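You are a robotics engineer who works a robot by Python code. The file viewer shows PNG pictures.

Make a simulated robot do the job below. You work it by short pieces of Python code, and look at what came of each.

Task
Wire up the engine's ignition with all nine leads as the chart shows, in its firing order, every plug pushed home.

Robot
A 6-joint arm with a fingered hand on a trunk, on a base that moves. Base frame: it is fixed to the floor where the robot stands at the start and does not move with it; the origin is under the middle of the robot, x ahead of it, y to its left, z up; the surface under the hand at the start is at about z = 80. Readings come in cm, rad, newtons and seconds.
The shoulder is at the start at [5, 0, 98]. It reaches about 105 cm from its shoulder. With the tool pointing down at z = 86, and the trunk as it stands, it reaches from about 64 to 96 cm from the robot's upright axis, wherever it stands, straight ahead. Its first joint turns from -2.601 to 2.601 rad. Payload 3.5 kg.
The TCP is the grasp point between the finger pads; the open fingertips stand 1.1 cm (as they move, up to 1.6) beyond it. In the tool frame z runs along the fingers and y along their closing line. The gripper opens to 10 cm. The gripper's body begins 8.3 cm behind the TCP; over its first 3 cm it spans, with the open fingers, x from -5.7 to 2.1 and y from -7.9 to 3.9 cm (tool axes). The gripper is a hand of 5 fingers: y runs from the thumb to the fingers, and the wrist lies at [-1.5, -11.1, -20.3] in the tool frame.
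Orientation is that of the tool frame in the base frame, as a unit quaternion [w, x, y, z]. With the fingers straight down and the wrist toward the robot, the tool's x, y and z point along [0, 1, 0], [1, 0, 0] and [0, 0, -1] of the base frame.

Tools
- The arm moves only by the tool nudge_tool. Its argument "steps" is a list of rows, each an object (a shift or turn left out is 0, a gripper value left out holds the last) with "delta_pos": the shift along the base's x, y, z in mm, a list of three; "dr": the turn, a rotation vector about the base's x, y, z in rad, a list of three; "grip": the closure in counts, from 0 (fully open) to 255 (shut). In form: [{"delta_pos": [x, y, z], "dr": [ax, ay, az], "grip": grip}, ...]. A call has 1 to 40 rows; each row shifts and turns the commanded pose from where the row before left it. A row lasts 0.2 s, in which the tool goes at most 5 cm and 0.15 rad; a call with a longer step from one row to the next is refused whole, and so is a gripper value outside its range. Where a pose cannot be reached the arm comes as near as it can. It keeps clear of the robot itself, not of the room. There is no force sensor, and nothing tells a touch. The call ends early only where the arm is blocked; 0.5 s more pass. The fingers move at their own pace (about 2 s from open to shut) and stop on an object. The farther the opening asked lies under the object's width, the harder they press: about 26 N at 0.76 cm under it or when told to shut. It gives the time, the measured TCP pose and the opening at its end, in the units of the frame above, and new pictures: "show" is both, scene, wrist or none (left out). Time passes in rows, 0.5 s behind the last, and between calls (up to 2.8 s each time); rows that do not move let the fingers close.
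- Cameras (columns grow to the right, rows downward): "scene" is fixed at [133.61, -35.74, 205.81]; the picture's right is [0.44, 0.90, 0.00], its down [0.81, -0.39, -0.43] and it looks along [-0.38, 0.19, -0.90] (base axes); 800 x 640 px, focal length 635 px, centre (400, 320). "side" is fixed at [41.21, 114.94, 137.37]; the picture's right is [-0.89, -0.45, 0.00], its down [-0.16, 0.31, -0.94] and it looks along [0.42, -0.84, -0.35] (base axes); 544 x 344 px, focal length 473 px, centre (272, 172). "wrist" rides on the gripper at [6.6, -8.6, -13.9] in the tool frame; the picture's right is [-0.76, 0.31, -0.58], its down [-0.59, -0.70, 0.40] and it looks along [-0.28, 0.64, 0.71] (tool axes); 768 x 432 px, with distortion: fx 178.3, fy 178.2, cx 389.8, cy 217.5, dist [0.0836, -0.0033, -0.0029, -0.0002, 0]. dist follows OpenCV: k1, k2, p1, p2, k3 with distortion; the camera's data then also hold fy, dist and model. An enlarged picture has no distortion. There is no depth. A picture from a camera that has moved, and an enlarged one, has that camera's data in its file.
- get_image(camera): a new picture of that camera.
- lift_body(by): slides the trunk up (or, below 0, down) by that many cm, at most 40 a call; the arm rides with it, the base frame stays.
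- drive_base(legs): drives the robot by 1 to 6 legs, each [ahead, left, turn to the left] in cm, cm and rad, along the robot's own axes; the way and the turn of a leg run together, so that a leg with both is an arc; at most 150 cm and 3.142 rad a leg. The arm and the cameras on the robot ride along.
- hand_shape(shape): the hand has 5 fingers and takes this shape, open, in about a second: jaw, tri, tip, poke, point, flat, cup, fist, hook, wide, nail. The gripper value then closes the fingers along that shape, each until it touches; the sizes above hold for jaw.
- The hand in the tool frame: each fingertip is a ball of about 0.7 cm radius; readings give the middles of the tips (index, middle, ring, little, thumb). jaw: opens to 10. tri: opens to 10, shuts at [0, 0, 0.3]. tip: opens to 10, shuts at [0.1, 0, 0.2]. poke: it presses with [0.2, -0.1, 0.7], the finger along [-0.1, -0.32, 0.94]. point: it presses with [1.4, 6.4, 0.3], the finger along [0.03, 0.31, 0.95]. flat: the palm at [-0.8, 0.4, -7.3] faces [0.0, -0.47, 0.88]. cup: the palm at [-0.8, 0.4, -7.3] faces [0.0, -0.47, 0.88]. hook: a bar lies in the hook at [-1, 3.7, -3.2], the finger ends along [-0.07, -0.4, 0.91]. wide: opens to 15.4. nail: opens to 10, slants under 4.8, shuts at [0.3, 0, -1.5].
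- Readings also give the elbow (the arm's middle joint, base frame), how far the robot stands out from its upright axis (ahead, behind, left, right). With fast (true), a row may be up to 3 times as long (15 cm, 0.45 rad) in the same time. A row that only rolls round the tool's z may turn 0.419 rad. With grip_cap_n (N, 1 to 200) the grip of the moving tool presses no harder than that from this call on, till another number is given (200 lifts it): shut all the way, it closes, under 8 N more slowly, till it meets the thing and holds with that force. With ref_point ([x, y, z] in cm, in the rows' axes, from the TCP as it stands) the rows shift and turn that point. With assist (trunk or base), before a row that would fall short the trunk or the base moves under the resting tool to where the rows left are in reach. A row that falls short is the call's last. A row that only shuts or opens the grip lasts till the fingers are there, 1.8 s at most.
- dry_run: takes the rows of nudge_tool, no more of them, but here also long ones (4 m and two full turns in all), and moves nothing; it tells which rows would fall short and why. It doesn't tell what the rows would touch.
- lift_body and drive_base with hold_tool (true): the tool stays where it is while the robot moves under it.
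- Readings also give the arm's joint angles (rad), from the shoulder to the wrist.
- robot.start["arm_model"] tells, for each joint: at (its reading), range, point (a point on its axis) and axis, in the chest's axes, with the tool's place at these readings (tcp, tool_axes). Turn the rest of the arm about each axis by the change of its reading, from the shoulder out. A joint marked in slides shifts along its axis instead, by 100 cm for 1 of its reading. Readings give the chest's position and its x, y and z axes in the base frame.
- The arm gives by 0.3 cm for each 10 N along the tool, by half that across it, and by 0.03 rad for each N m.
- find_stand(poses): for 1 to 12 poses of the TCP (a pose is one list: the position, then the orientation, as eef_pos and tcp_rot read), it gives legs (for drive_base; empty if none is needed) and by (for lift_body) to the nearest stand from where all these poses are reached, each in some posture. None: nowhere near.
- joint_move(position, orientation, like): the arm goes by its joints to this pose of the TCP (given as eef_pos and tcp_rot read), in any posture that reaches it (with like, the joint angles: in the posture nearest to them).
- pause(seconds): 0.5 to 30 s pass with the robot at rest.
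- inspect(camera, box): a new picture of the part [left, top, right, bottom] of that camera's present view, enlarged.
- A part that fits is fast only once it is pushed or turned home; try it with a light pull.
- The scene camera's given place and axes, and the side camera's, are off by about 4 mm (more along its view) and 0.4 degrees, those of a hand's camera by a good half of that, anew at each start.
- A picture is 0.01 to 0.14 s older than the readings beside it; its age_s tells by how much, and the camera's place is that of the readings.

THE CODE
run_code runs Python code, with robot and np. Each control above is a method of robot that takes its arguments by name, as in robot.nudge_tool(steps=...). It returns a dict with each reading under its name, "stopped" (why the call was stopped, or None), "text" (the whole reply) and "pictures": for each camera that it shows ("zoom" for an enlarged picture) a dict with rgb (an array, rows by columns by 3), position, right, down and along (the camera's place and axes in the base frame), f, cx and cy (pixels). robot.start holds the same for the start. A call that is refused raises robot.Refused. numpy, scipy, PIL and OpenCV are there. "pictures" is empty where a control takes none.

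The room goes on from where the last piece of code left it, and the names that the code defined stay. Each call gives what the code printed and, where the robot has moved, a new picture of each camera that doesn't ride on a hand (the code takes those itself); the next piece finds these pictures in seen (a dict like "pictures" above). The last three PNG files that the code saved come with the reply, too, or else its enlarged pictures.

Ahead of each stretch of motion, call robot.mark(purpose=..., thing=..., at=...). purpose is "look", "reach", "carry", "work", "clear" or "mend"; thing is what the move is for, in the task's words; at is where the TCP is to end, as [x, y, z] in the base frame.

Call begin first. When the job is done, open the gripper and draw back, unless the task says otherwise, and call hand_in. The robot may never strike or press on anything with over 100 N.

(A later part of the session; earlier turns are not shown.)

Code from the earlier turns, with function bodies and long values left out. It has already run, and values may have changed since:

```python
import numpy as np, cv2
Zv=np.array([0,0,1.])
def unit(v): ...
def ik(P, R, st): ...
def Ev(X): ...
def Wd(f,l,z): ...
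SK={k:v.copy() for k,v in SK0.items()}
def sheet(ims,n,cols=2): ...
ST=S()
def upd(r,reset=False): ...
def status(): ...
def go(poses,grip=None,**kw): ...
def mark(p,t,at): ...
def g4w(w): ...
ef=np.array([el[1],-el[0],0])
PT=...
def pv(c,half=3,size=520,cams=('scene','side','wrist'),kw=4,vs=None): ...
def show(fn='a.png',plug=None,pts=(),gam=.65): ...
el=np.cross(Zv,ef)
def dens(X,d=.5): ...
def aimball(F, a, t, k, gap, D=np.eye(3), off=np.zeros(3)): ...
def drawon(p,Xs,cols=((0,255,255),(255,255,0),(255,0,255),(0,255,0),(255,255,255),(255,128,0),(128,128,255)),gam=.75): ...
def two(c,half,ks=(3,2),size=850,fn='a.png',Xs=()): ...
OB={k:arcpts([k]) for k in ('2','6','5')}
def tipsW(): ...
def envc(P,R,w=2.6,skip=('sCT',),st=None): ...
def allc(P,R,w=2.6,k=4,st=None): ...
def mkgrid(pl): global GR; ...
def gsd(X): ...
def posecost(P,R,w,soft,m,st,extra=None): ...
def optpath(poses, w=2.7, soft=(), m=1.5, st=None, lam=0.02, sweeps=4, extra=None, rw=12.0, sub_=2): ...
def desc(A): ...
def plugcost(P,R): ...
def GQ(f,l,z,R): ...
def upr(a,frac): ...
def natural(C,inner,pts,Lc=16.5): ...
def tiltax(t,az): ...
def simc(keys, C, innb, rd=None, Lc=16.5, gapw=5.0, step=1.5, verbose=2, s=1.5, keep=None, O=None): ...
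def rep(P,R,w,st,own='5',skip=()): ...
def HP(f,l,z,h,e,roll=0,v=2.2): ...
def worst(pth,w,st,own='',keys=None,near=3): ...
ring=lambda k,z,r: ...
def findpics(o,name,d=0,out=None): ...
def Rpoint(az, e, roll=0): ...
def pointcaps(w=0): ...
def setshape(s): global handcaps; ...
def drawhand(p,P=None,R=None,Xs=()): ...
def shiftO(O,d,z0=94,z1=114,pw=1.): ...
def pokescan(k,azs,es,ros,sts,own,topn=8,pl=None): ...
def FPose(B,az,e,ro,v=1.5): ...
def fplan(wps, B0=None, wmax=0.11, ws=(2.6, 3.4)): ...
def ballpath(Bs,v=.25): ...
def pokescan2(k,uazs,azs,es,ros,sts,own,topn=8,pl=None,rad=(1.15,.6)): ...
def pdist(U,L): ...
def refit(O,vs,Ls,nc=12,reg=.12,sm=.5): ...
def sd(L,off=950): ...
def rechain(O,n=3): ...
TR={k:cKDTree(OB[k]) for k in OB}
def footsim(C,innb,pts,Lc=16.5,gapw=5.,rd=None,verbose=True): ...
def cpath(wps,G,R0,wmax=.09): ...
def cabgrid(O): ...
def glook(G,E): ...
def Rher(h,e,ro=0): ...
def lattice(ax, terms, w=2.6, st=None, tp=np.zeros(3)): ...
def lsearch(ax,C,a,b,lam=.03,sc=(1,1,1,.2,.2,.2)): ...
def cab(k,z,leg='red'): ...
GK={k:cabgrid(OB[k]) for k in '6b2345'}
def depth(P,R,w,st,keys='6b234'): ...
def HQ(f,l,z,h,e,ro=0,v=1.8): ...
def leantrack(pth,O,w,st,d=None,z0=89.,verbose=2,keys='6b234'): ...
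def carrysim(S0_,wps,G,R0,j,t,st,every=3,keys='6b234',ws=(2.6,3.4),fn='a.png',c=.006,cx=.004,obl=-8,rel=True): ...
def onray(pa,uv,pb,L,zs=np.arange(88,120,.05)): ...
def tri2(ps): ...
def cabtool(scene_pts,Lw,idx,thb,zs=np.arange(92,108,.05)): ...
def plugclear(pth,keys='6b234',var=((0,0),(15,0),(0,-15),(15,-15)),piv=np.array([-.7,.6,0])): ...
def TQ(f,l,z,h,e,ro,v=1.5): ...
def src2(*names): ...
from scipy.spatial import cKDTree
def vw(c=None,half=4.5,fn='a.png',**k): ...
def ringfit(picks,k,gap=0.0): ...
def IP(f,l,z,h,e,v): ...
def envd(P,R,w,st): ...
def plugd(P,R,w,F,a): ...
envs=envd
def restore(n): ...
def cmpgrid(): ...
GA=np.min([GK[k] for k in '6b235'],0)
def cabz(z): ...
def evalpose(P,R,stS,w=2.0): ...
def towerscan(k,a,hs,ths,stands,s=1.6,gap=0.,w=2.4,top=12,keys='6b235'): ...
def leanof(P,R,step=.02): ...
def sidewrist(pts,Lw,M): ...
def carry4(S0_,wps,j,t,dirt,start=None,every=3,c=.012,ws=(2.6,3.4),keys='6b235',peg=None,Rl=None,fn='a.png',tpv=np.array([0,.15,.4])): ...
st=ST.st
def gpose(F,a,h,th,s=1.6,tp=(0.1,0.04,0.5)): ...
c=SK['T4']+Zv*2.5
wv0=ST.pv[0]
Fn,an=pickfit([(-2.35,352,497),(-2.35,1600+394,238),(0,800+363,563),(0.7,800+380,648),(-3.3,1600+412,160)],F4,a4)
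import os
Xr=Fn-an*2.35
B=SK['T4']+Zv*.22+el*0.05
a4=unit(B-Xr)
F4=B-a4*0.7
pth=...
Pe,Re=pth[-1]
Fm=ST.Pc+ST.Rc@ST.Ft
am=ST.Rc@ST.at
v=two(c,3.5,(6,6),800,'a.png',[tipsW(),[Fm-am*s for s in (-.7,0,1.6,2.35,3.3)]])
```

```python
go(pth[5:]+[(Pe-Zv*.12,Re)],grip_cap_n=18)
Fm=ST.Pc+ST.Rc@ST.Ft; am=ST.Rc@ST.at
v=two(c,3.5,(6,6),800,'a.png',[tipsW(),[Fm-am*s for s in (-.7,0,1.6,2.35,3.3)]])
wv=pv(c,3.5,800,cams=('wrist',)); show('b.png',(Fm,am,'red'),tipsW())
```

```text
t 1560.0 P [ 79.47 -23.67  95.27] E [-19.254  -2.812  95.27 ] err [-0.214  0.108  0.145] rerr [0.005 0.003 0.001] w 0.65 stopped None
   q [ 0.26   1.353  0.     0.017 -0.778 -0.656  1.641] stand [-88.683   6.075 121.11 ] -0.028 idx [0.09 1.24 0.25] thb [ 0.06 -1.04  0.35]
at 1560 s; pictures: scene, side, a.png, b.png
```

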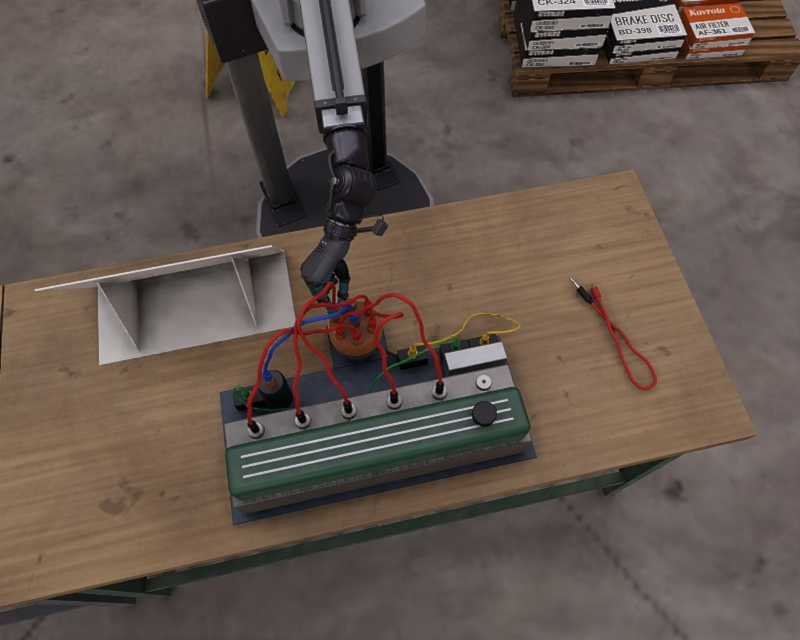

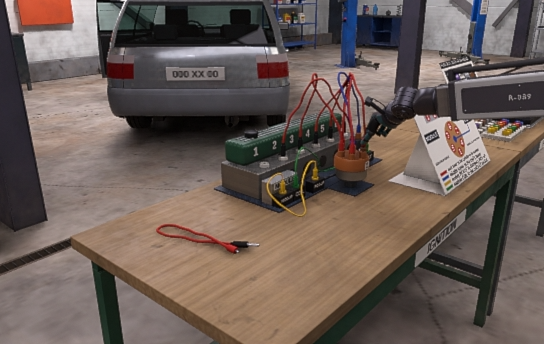

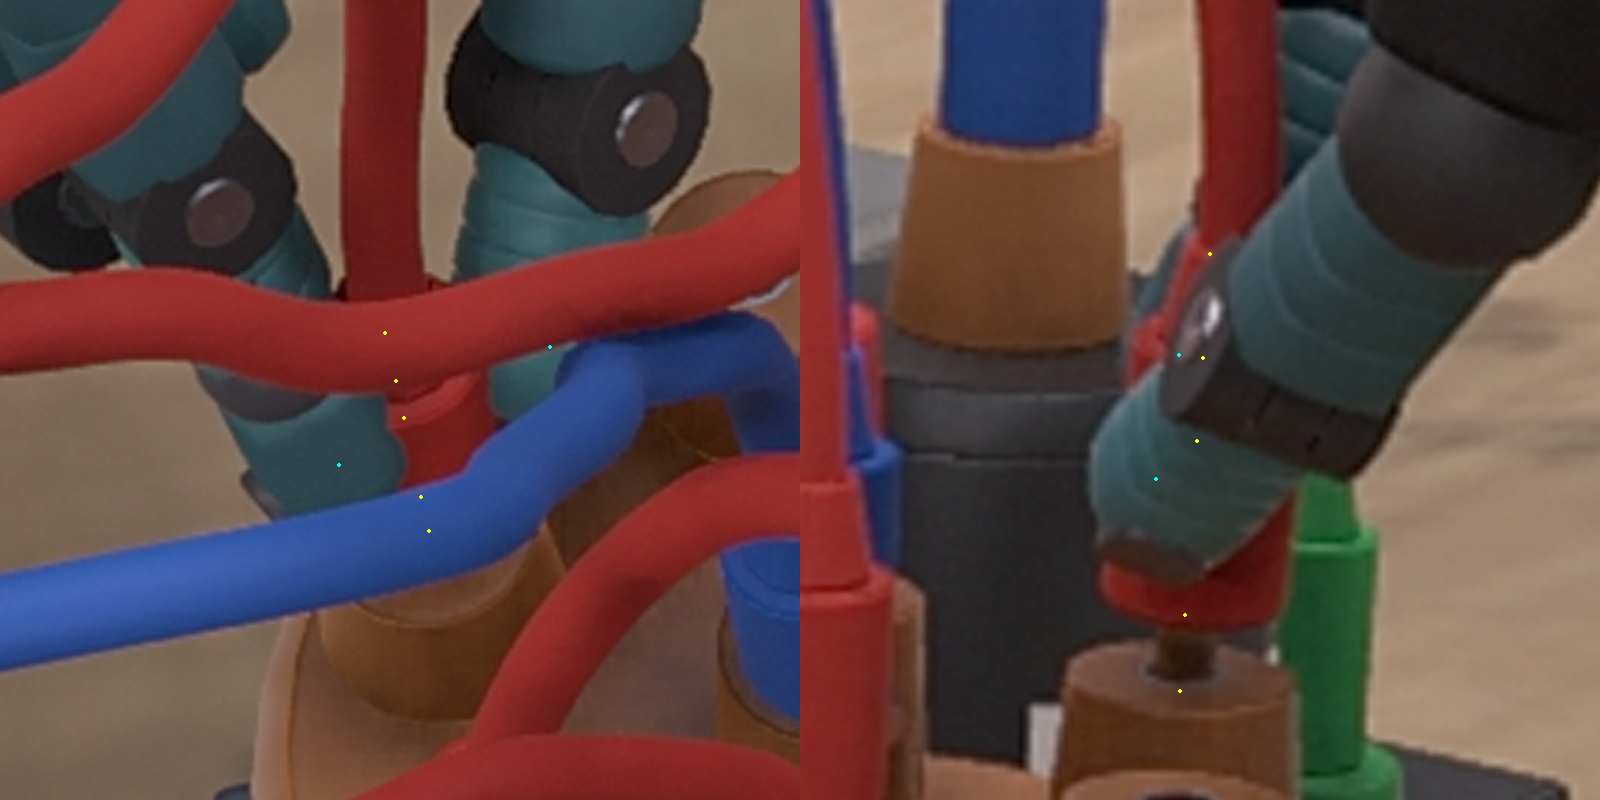

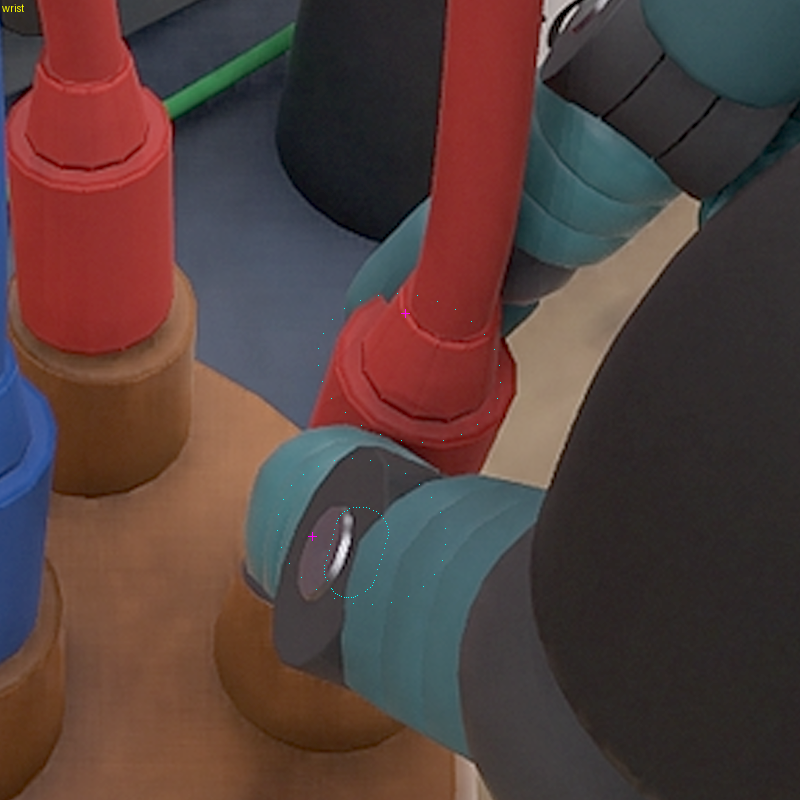

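```python
P0=ST.Pc.copy(); d=ef*0.2-el*0.06
go([(P0+d*.6-Zv*.1,Re),(P0+d-Zv*.3,Re),(P0+d-Zv*.55,Re),(P0+d-Zv*.8,Re),(P0+d-Zv*1.0,Re)],grip_cap_n=24)
v=two(c,3.5,(6,6),800,'a.png',[tipsW(),[SK['T4']+Zv*s for s in (0,1.6,2.35,3.3)]])
wv=pv(c,3.5,800,cams=('wrist',)); show('b.png',(SK['T4'],-Zv,'red'),tipsW())
```

```text
t 1561.3 P [ 79.64 -23.85  94.38] E [-19.047  -2.948  94.38 ] err [-0.224  0.033  0.255] rerr [0.    0.    0.002] w 0.45 stopped None
   q [ 0.258  1.335  0.     0.021 -0.798 -0.644  1.662] stand [-88.778   6.    120.98 ] -0.028 idx [0.09 1.24 0.25] thb [ 0.41 -0.92  0.29]
at 1561 s; pictures: scene, side, a.png, b.png
```

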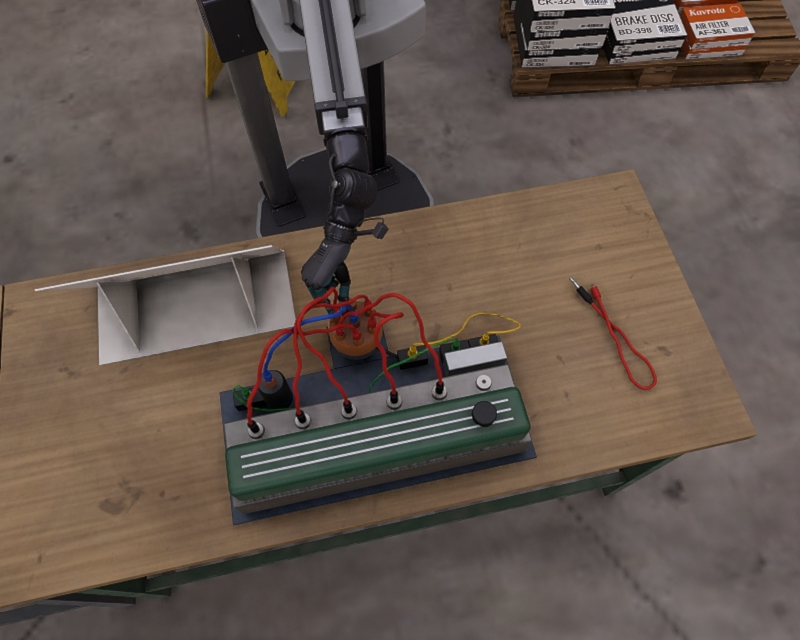

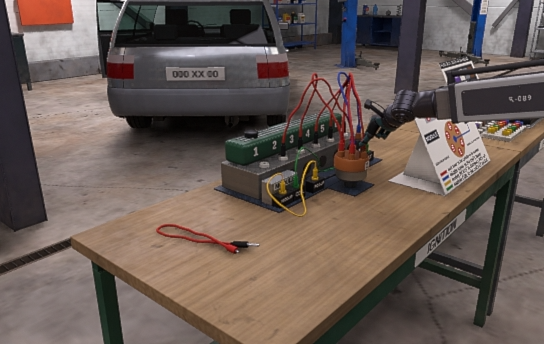

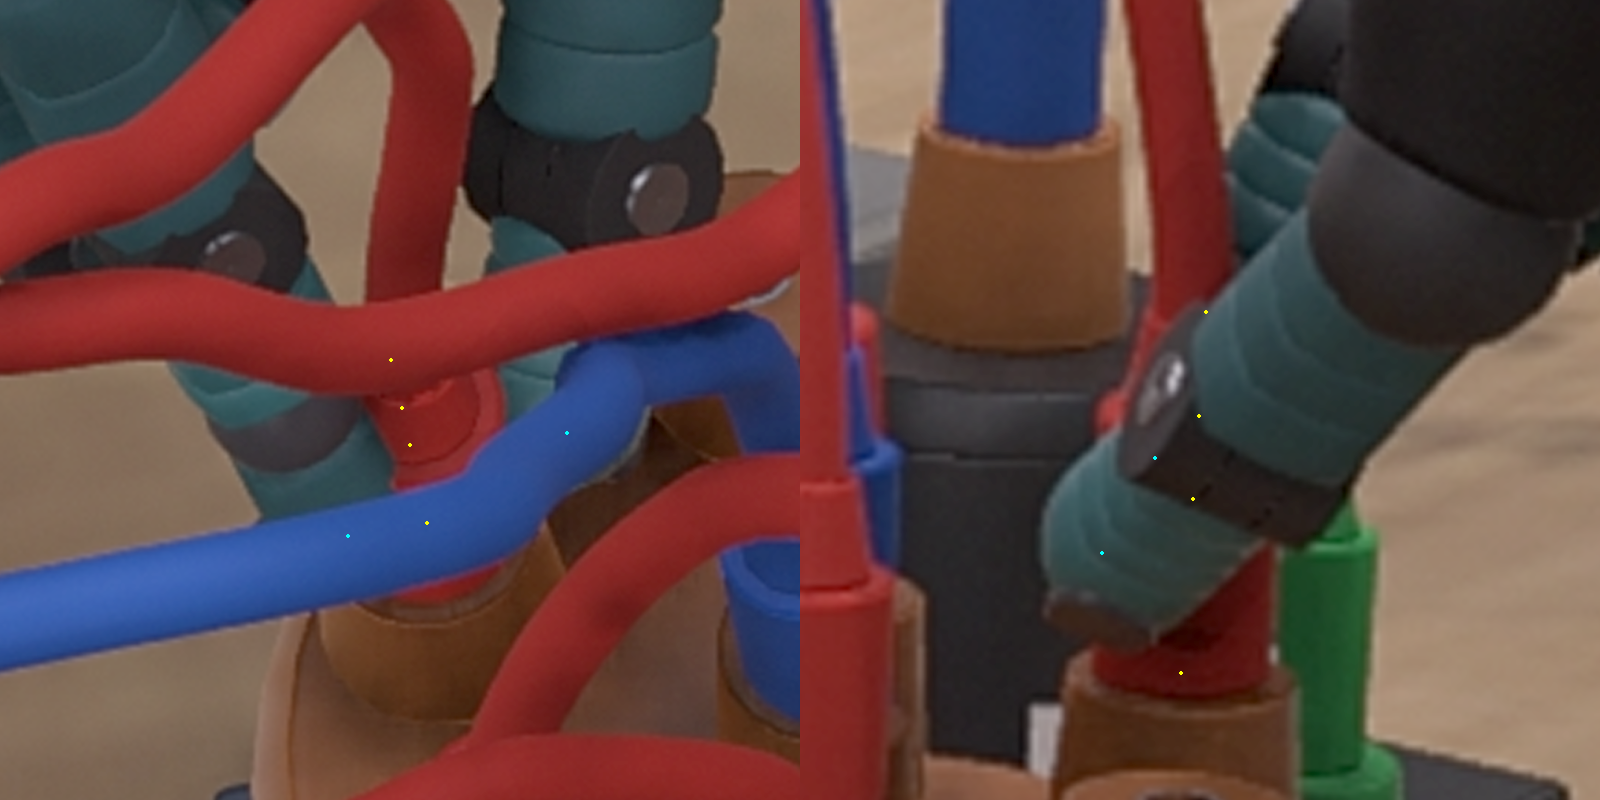

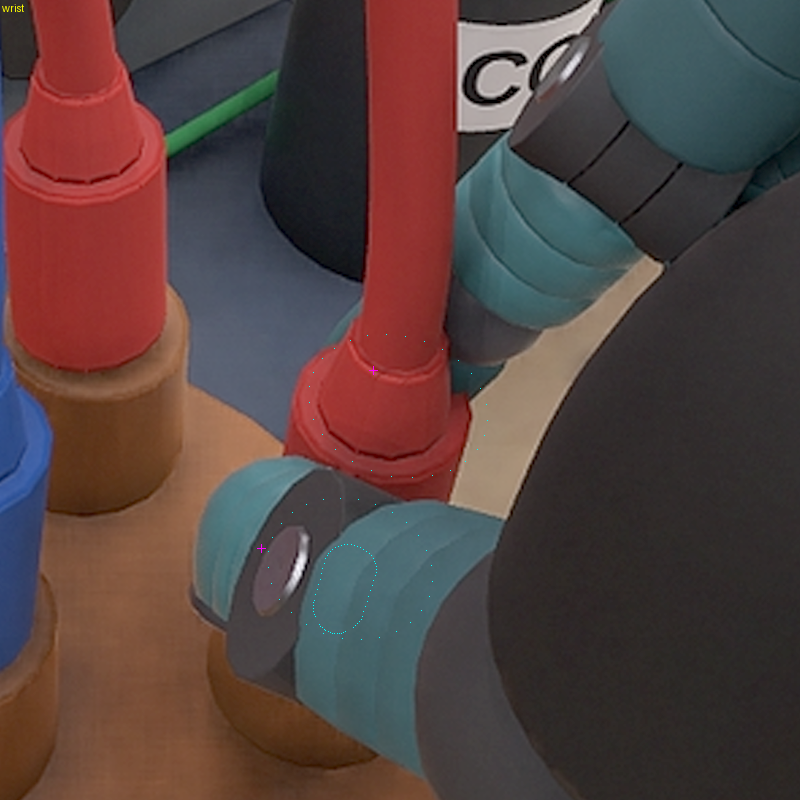

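```python
P1=ST.Pc.copy()-ef*0.1-el*0.06
go([(P1-Zv*.2,Re),(P1-Zv*.42,Re),(P1-Zv*.42,Re)])
va=two(SK['T4']+Zv*1.5,2.6,(6,6),600,'a.png',[[SK['T4']+Zv*s for s in (0,2.35,3.3)]])
go([(P1-Zv*.1,Re),(P1+Zv*.3,Re),(P1+Zv*.6,Re),(P1+Zv*.8,Re)])
vb=two(SK['T4']+Zv*1.5,2.6,(6,6),600,'a.png',[[SK['T4']+Zv*s for s in (0,2.35,3.3)]])
Xs=[[SK['T4']+Zv*s for s in (0,2.35,3.3)]]
sheet([drawon(p,Xs) for p in va+vb],'a.png',2)
```

```text
t 1561.9 P [ 79.58 -23.76  94.21] E [-19.126  -2.874  94.21 ] err [-0.173  0.158  0.505] rerr [ 0.    -0.002  0.004] w 0.52 stopped None
   q [ 0.26   1.332  0.     0.021 -0.801 -0.639  1.665] stand [-88.786   5.947 121.16 ] -0.028 idx [0.1  1.34 0.24] thb [ 0.45 -0.86  0.26]
t 1563.2 P [ 79.6  -23.78  94.53] E [-19.102  -2.889  94.53 ] err [-0.153  0.138 -0.395] rerr [0.004 0.001 0.003] w 0.45 stopped None
   q [ 0.262  1.342  0.     0.019 -0.787 -0.648  1.653] stand [-88.539   5.904 121.12 ] -0.028 idx [0.18 1.23 0.32] thb [ 0.34 -1.03  0.44]
at 1563 s; pictures: scene, side, a.png
```

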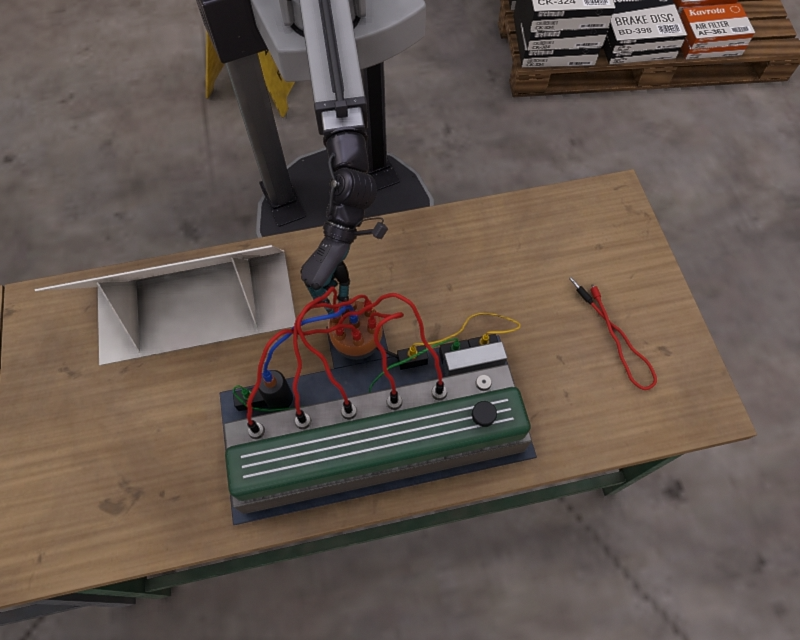

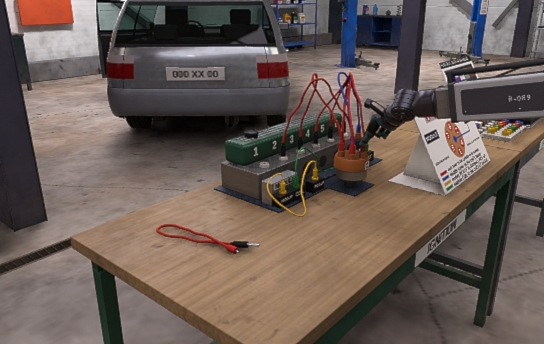

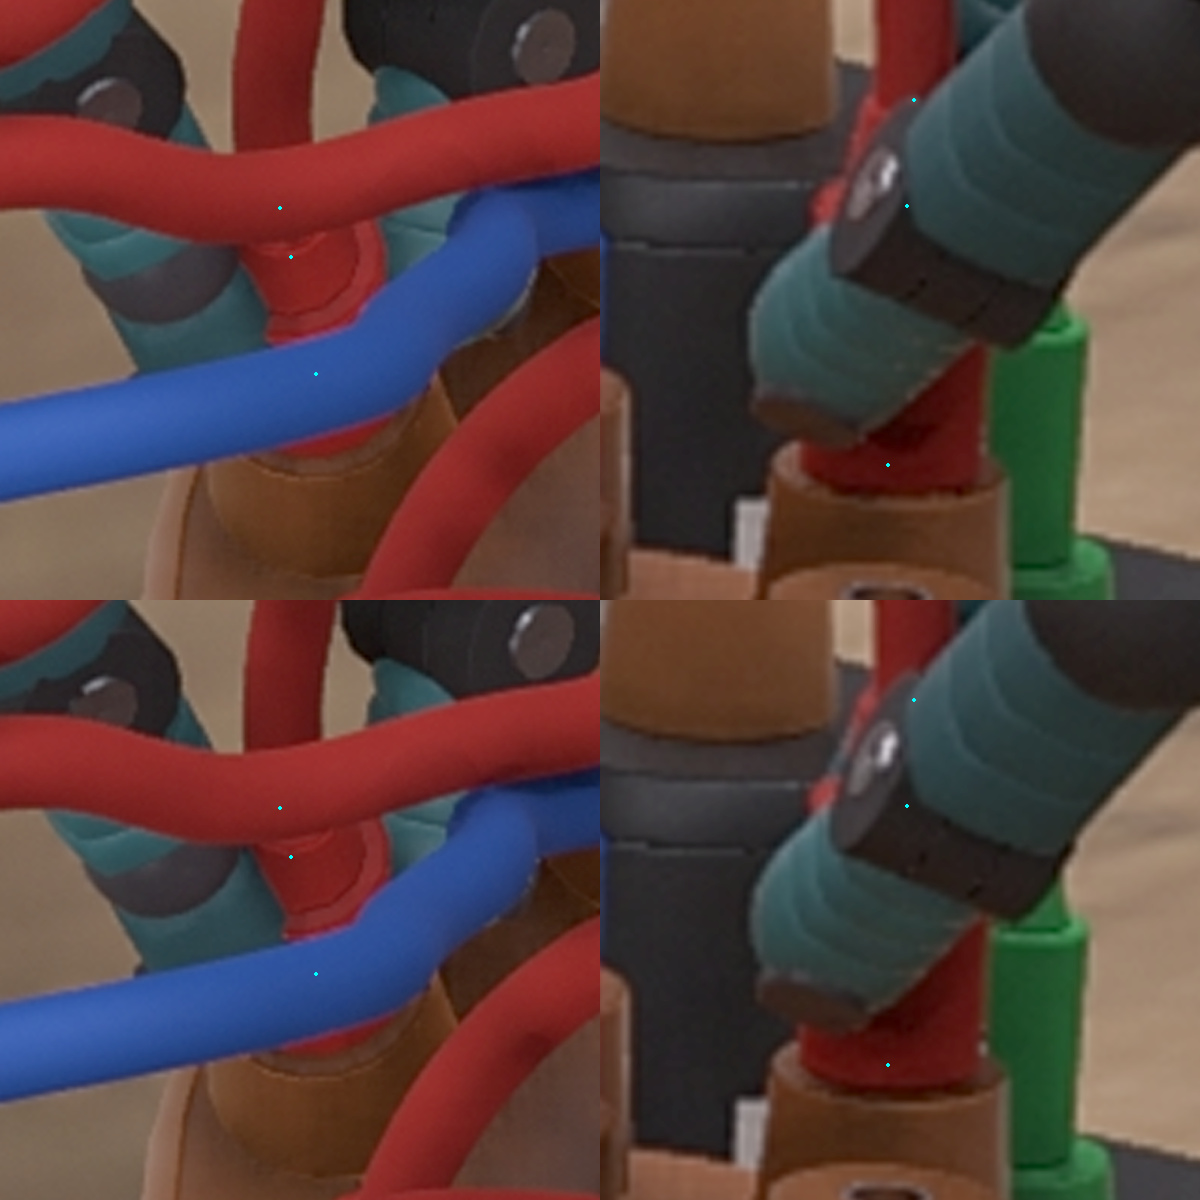

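```python
go([(P1+Zv*.4-ef*.04-el*.04,Re),(P1+Zv*.15-ef*.06-el*.06,Re)])
mark('clear','red plug of lead 4',ST.Pc+Zv*4)
r=robot.nudge_tool(steps=[{'grip':g4w(2.7)},{}],grip_cap_n=12); upd(r); status()
ST.plugged.append('T4') if isinstance(ST.plugged,list) else ST.plugged.add('T4')
v=two(SK['T4']+Zv*1.5,3.5,(6,6),800,'a.png',[[SK['T4']+Zv*s for s in (0,2.35,3.3)]])
wv=pv(c,3.5,800,cams=('wrist',)); show('b.png',(SK['T4'],-Zv,'red'),tipsW())
v2=two(Wd(-10,-3,104),16,(3,2),900,'c.png',[OB['4'][::3]])
```

```text
t 1563.7 P [ 79.48 -23.83  94.5 ] E [-19.207  -2.966  94.5  ] err [-0.201  0.132  0.225] rerr [ 0.003 -0.003  0.003] w 0.45 stopped None
   q [ 0.262  1.335  0.     0.019 -0.798 -0.639  1.665] stand [-88.648   5.888 121.06 ] -0.028 idx [0.18 1.23 0.32] thb [ 0.34 -0.87  0.42]
t 1565.0 P [ 79.55 -23.82  94.34] E [-19.141  -2.94   94.34 ] err [-0.131  0.142  0.065] rerr [-0.001 -0.004  0.002] w 2.94 stopped None
   q [ 0.262  1.333  0.     0.021 -0.803 -0.639  1.669] stand [-88.607   5.846 121.03 ] -0.028 idx [0.08 2.03 0.37] thb [-0.04 -2.08  0.3 ]
at 1565 s; pictures: scene, side, a.png, b.png, c.png
```

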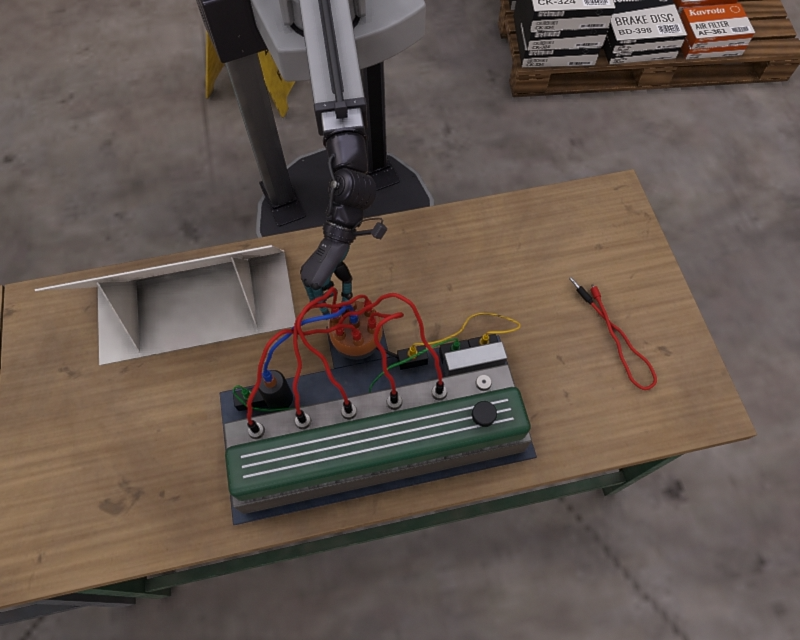

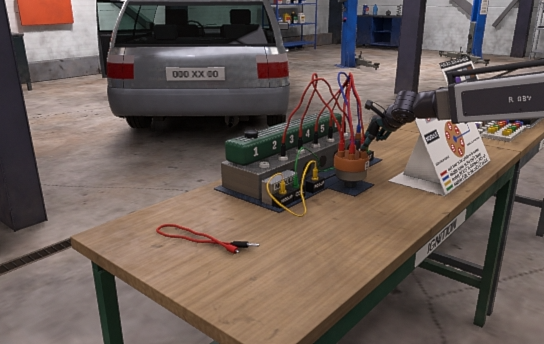

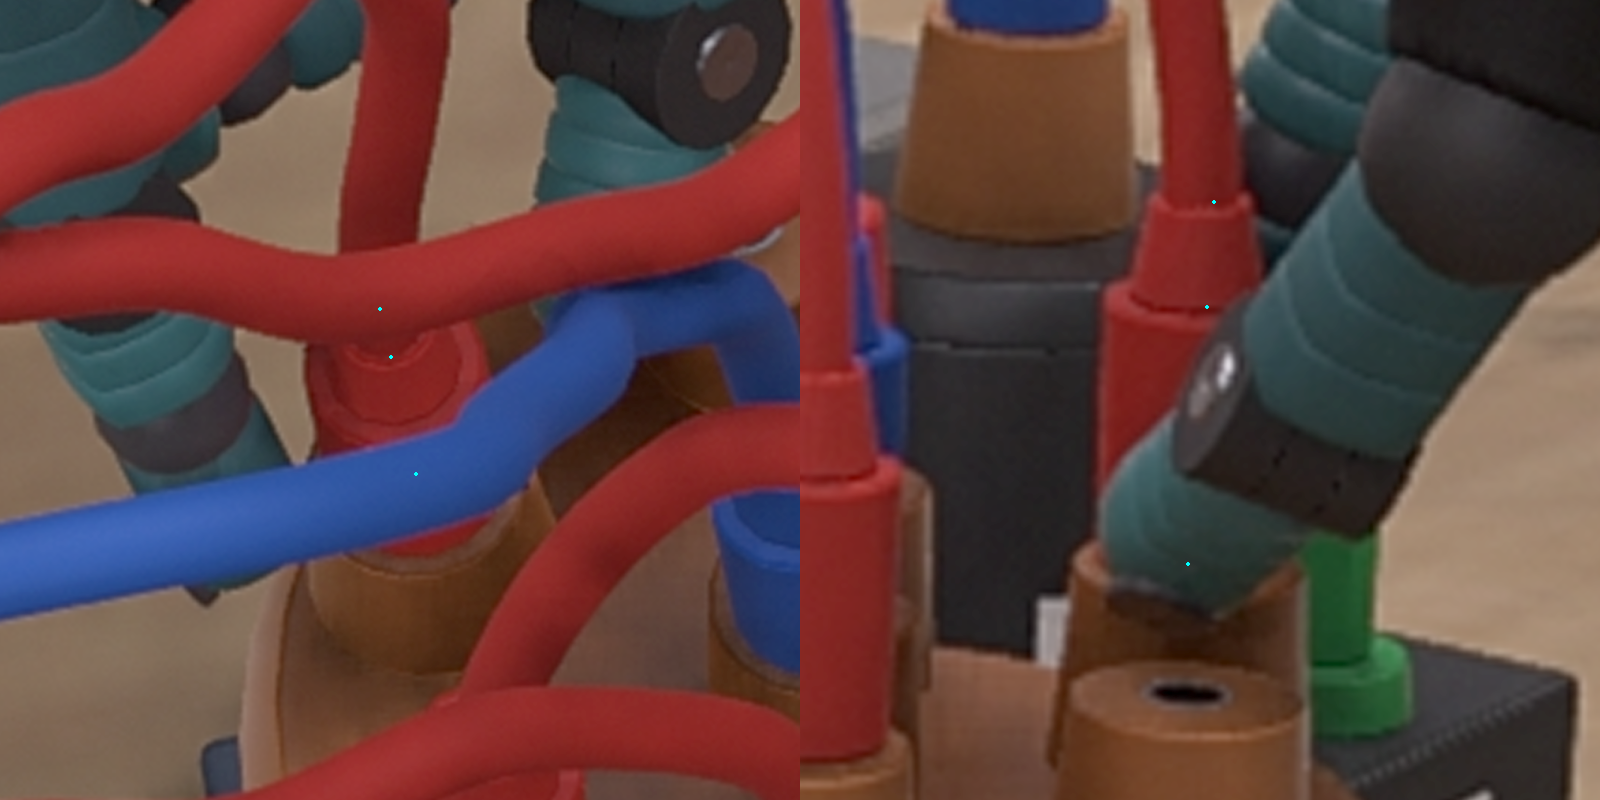

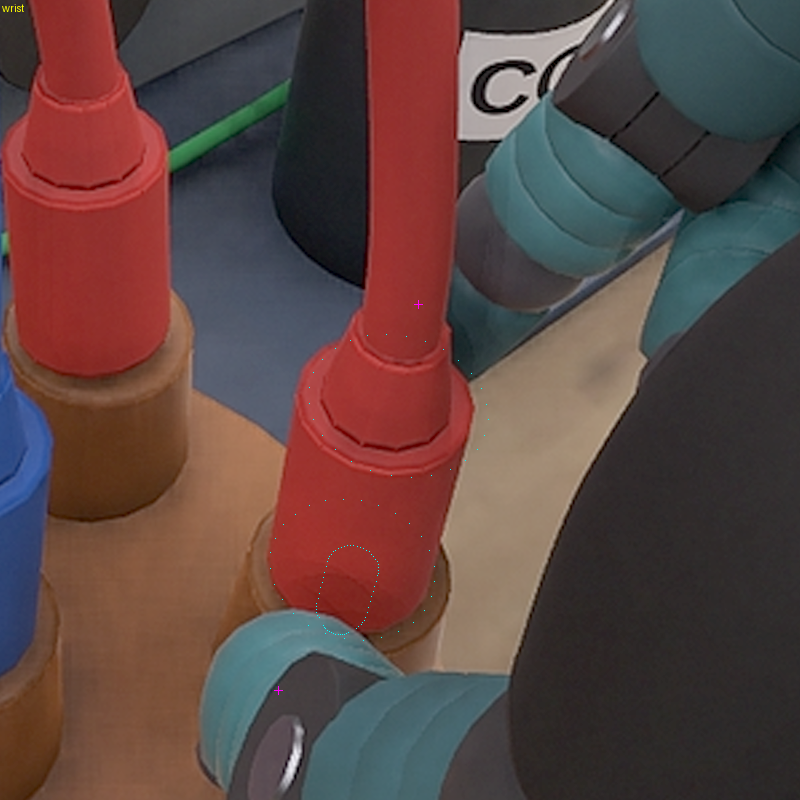

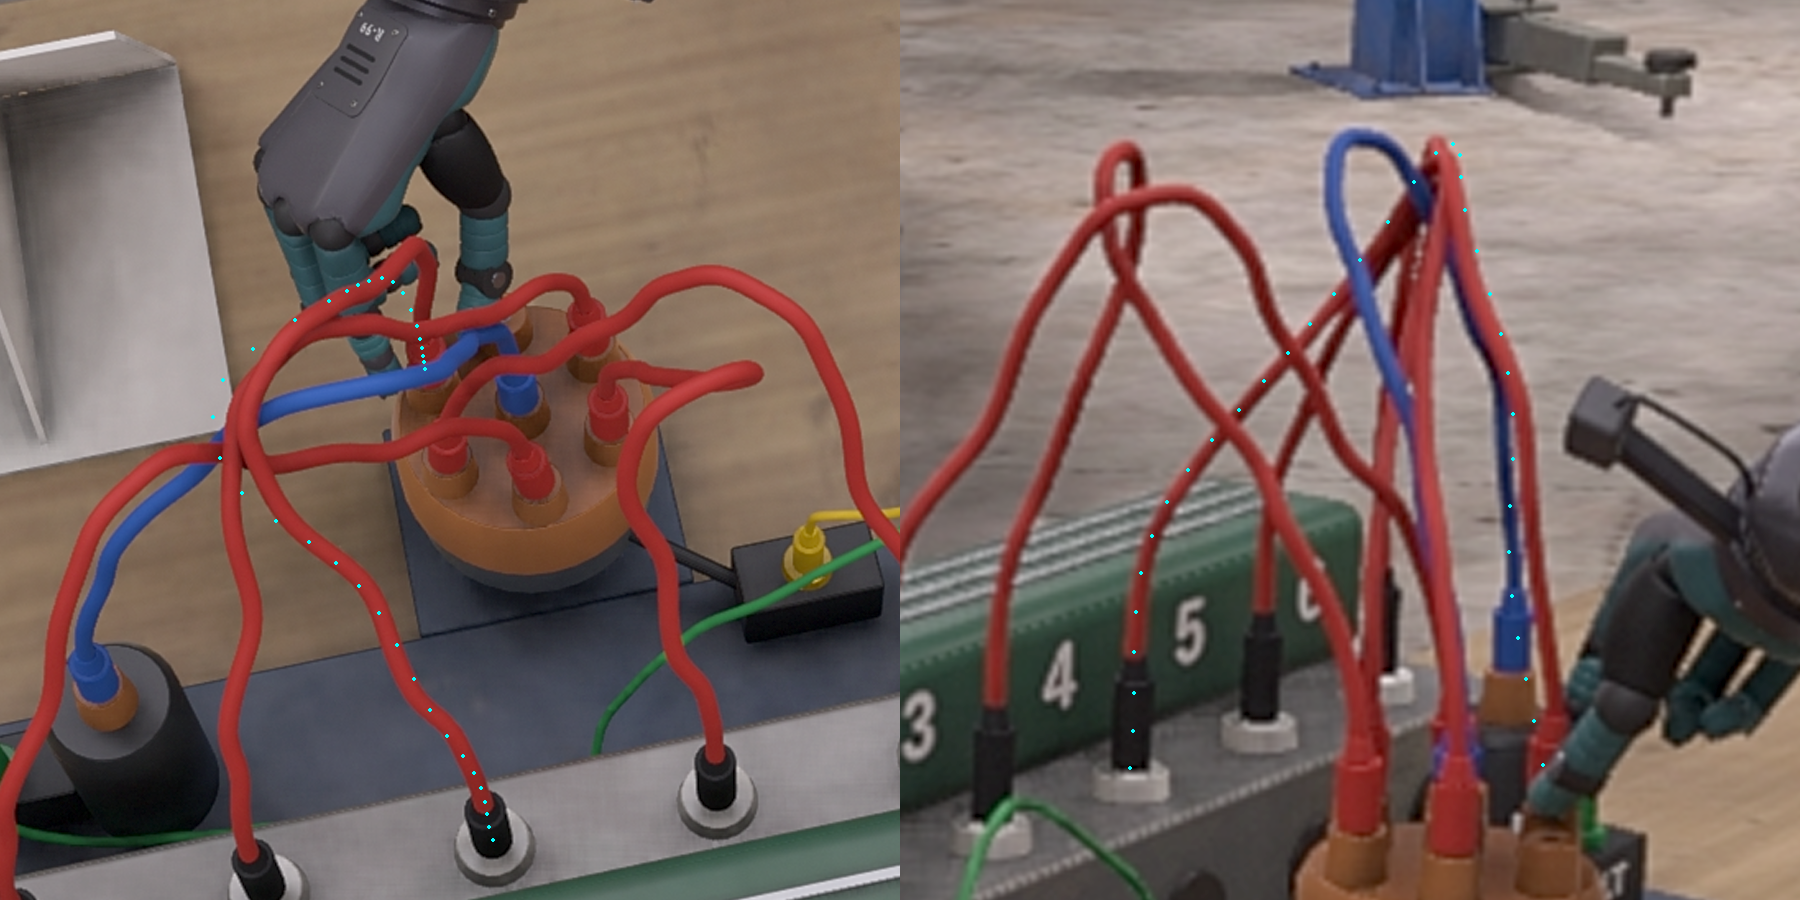

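```python
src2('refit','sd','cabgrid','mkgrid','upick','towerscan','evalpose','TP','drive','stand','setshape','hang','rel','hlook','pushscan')
print(len(OB['4']),Ev(OB['4'][[0,-1]]))
```

```text
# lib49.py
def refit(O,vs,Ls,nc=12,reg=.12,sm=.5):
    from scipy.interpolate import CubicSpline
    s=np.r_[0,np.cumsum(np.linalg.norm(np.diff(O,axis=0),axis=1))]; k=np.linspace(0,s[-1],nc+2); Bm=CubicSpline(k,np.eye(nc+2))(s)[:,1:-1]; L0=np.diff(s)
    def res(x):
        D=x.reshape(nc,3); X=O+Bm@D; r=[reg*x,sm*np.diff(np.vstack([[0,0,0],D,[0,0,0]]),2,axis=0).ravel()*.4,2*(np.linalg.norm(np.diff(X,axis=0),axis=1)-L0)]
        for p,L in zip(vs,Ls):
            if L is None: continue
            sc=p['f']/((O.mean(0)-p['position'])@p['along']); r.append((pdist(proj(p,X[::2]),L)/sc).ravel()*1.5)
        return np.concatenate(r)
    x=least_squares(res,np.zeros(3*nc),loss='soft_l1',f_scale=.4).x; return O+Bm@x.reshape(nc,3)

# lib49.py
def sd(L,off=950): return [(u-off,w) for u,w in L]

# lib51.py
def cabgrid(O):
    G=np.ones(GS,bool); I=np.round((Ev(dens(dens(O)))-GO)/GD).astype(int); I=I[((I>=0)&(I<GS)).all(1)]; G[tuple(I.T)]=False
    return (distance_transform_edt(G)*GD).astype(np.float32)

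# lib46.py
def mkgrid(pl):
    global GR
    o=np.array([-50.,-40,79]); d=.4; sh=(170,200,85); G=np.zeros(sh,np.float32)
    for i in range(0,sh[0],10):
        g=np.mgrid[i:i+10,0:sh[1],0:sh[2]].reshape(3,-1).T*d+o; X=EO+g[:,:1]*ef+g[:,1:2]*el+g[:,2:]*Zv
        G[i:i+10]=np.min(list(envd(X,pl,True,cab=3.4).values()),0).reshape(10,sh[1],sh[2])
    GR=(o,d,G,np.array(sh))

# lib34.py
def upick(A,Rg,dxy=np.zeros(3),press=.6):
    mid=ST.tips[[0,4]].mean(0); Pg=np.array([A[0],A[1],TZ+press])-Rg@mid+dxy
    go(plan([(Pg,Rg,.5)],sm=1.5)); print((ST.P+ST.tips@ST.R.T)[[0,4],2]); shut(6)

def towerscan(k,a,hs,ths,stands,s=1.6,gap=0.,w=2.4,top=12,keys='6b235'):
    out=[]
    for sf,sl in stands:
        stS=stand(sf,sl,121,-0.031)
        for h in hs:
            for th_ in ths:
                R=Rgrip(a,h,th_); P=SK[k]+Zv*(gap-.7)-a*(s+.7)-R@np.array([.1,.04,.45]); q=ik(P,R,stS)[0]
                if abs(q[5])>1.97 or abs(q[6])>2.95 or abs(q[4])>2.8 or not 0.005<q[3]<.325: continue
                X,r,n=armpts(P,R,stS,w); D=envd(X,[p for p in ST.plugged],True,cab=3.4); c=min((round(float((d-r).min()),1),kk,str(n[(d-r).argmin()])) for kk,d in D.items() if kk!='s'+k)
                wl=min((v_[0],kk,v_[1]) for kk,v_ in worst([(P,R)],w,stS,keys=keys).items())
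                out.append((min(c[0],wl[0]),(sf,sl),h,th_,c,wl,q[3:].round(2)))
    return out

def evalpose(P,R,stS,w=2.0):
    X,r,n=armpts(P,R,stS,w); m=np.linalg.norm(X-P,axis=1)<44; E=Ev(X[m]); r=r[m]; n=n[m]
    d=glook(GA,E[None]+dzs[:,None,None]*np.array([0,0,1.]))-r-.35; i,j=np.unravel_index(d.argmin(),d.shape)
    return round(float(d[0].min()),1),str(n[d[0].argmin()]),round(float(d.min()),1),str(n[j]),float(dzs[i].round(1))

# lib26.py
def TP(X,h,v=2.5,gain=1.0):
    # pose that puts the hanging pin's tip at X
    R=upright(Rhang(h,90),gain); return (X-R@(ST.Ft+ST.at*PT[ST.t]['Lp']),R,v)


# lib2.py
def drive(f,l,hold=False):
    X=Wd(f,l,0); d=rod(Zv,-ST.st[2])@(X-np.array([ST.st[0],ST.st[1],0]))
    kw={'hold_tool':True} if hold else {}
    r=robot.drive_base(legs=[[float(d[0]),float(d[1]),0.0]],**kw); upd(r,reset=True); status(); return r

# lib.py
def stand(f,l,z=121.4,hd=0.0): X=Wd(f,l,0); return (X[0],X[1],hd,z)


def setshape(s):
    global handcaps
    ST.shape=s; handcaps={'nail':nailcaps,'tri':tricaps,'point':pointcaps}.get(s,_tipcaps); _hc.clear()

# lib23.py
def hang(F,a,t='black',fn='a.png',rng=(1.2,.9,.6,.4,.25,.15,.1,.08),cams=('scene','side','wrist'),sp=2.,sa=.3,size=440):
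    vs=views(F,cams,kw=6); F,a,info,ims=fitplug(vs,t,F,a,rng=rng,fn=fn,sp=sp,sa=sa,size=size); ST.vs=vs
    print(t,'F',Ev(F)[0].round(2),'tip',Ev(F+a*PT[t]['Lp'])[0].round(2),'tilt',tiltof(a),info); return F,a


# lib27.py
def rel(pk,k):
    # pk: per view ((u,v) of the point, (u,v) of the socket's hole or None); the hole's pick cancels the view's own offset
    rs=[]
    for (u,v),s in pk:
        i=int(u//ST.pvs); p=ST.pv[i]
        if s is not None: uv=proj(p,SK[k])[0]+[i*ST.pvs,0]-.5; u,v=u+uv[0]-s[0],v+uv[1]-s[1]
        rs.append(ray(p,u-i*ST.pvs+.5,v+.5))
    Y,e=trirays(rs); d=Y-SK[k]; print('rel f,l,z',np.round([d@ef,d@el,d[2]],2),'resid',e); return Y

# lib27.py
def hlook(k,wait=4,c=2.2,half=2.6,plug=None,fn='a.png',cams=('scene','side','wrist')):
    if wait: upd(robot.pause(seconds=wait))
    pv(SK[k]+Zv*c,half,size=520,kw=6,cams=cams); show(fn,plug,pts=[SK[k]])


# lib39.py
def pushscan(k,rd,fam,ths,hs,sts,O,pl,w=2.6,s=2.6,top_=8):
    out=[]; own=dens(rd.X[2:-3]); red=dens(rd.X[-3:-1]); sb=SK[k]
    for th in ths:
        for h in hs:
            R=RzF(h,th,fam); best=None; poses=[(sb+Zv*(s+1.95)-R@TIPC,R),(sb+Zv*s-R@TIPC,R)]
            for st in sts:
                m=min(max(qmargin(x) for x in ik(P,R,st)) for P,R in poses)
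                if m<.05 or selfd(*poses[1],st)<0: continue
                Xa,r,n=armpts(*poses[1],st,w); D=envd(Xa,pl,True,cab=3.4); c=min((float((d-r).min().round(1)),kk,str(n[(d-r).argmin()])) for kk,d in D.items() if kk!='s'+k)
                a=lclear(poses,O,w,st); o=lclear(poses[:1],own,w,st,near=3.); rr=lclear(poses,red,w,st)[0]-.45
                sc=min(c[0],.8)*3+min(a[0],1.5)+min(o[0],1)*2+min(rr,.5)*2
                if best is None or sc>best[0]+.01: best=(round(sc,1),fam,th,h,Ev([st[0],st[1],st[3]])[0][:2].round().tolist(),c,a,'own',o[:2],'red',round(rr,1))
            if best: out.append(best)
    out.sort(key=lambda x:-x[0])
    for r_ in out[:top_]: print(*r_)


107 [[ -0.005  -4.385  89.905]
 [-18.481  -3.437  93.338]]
at 1565 s; pictures: none, as the robot has not moved
```

```python
O=OB['4'].copy(); s_=np.r_[0,np.cumsum(np.linalg.norm(np.diff(O,axis=0),axis=1))]; wgt=np.clip((s_-(s_[-1]-25))/25,0,1)
O=O+np.outer(wgt,SK['T4']-O[-1])
sp_=[(490,835),(485,795),(470,765),(440,722),(410,690),(390,635),(365,590),(315,550),(270,505),(247,440),(258,385),(300,325),(365,280),(412,245),(430,270),(423,310),(425,350),(428,372)]
ss_=[(1132,768),(1135,660),(1143,560),(1170,495),(1230,420),(1300,335),(1345,290),(1400,215),(1437,148),(1462,215),(1490,310),(1520,400),(1530,500),(1540,620),(1548,710),(1545,790)]
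O=refit(O,v2,[sp_,sd(ss_,900)])
OB['4']=O; TR['4']=cKDTree(dens(O)); GK['4']=cabgrid(O)
sheet([drawon(p,[OB[k][::3] for k in ('4','5','b','6','2','3')]) for p in v2],'a.png',2)
print(GK.keys(), type(GA))
GA=np.min([GK[k] for k in GK],0); mkgrid(ST.plugged)
vb=two(Wd(-9,53,80.5),16,(3,2),900,'b.png')
```

```text
dict_keys(['6', 'b', '2', '3', '4', '5']) <class 'numpy.ndarray'>
at 1565 s; pictures: a.png, b.png
```

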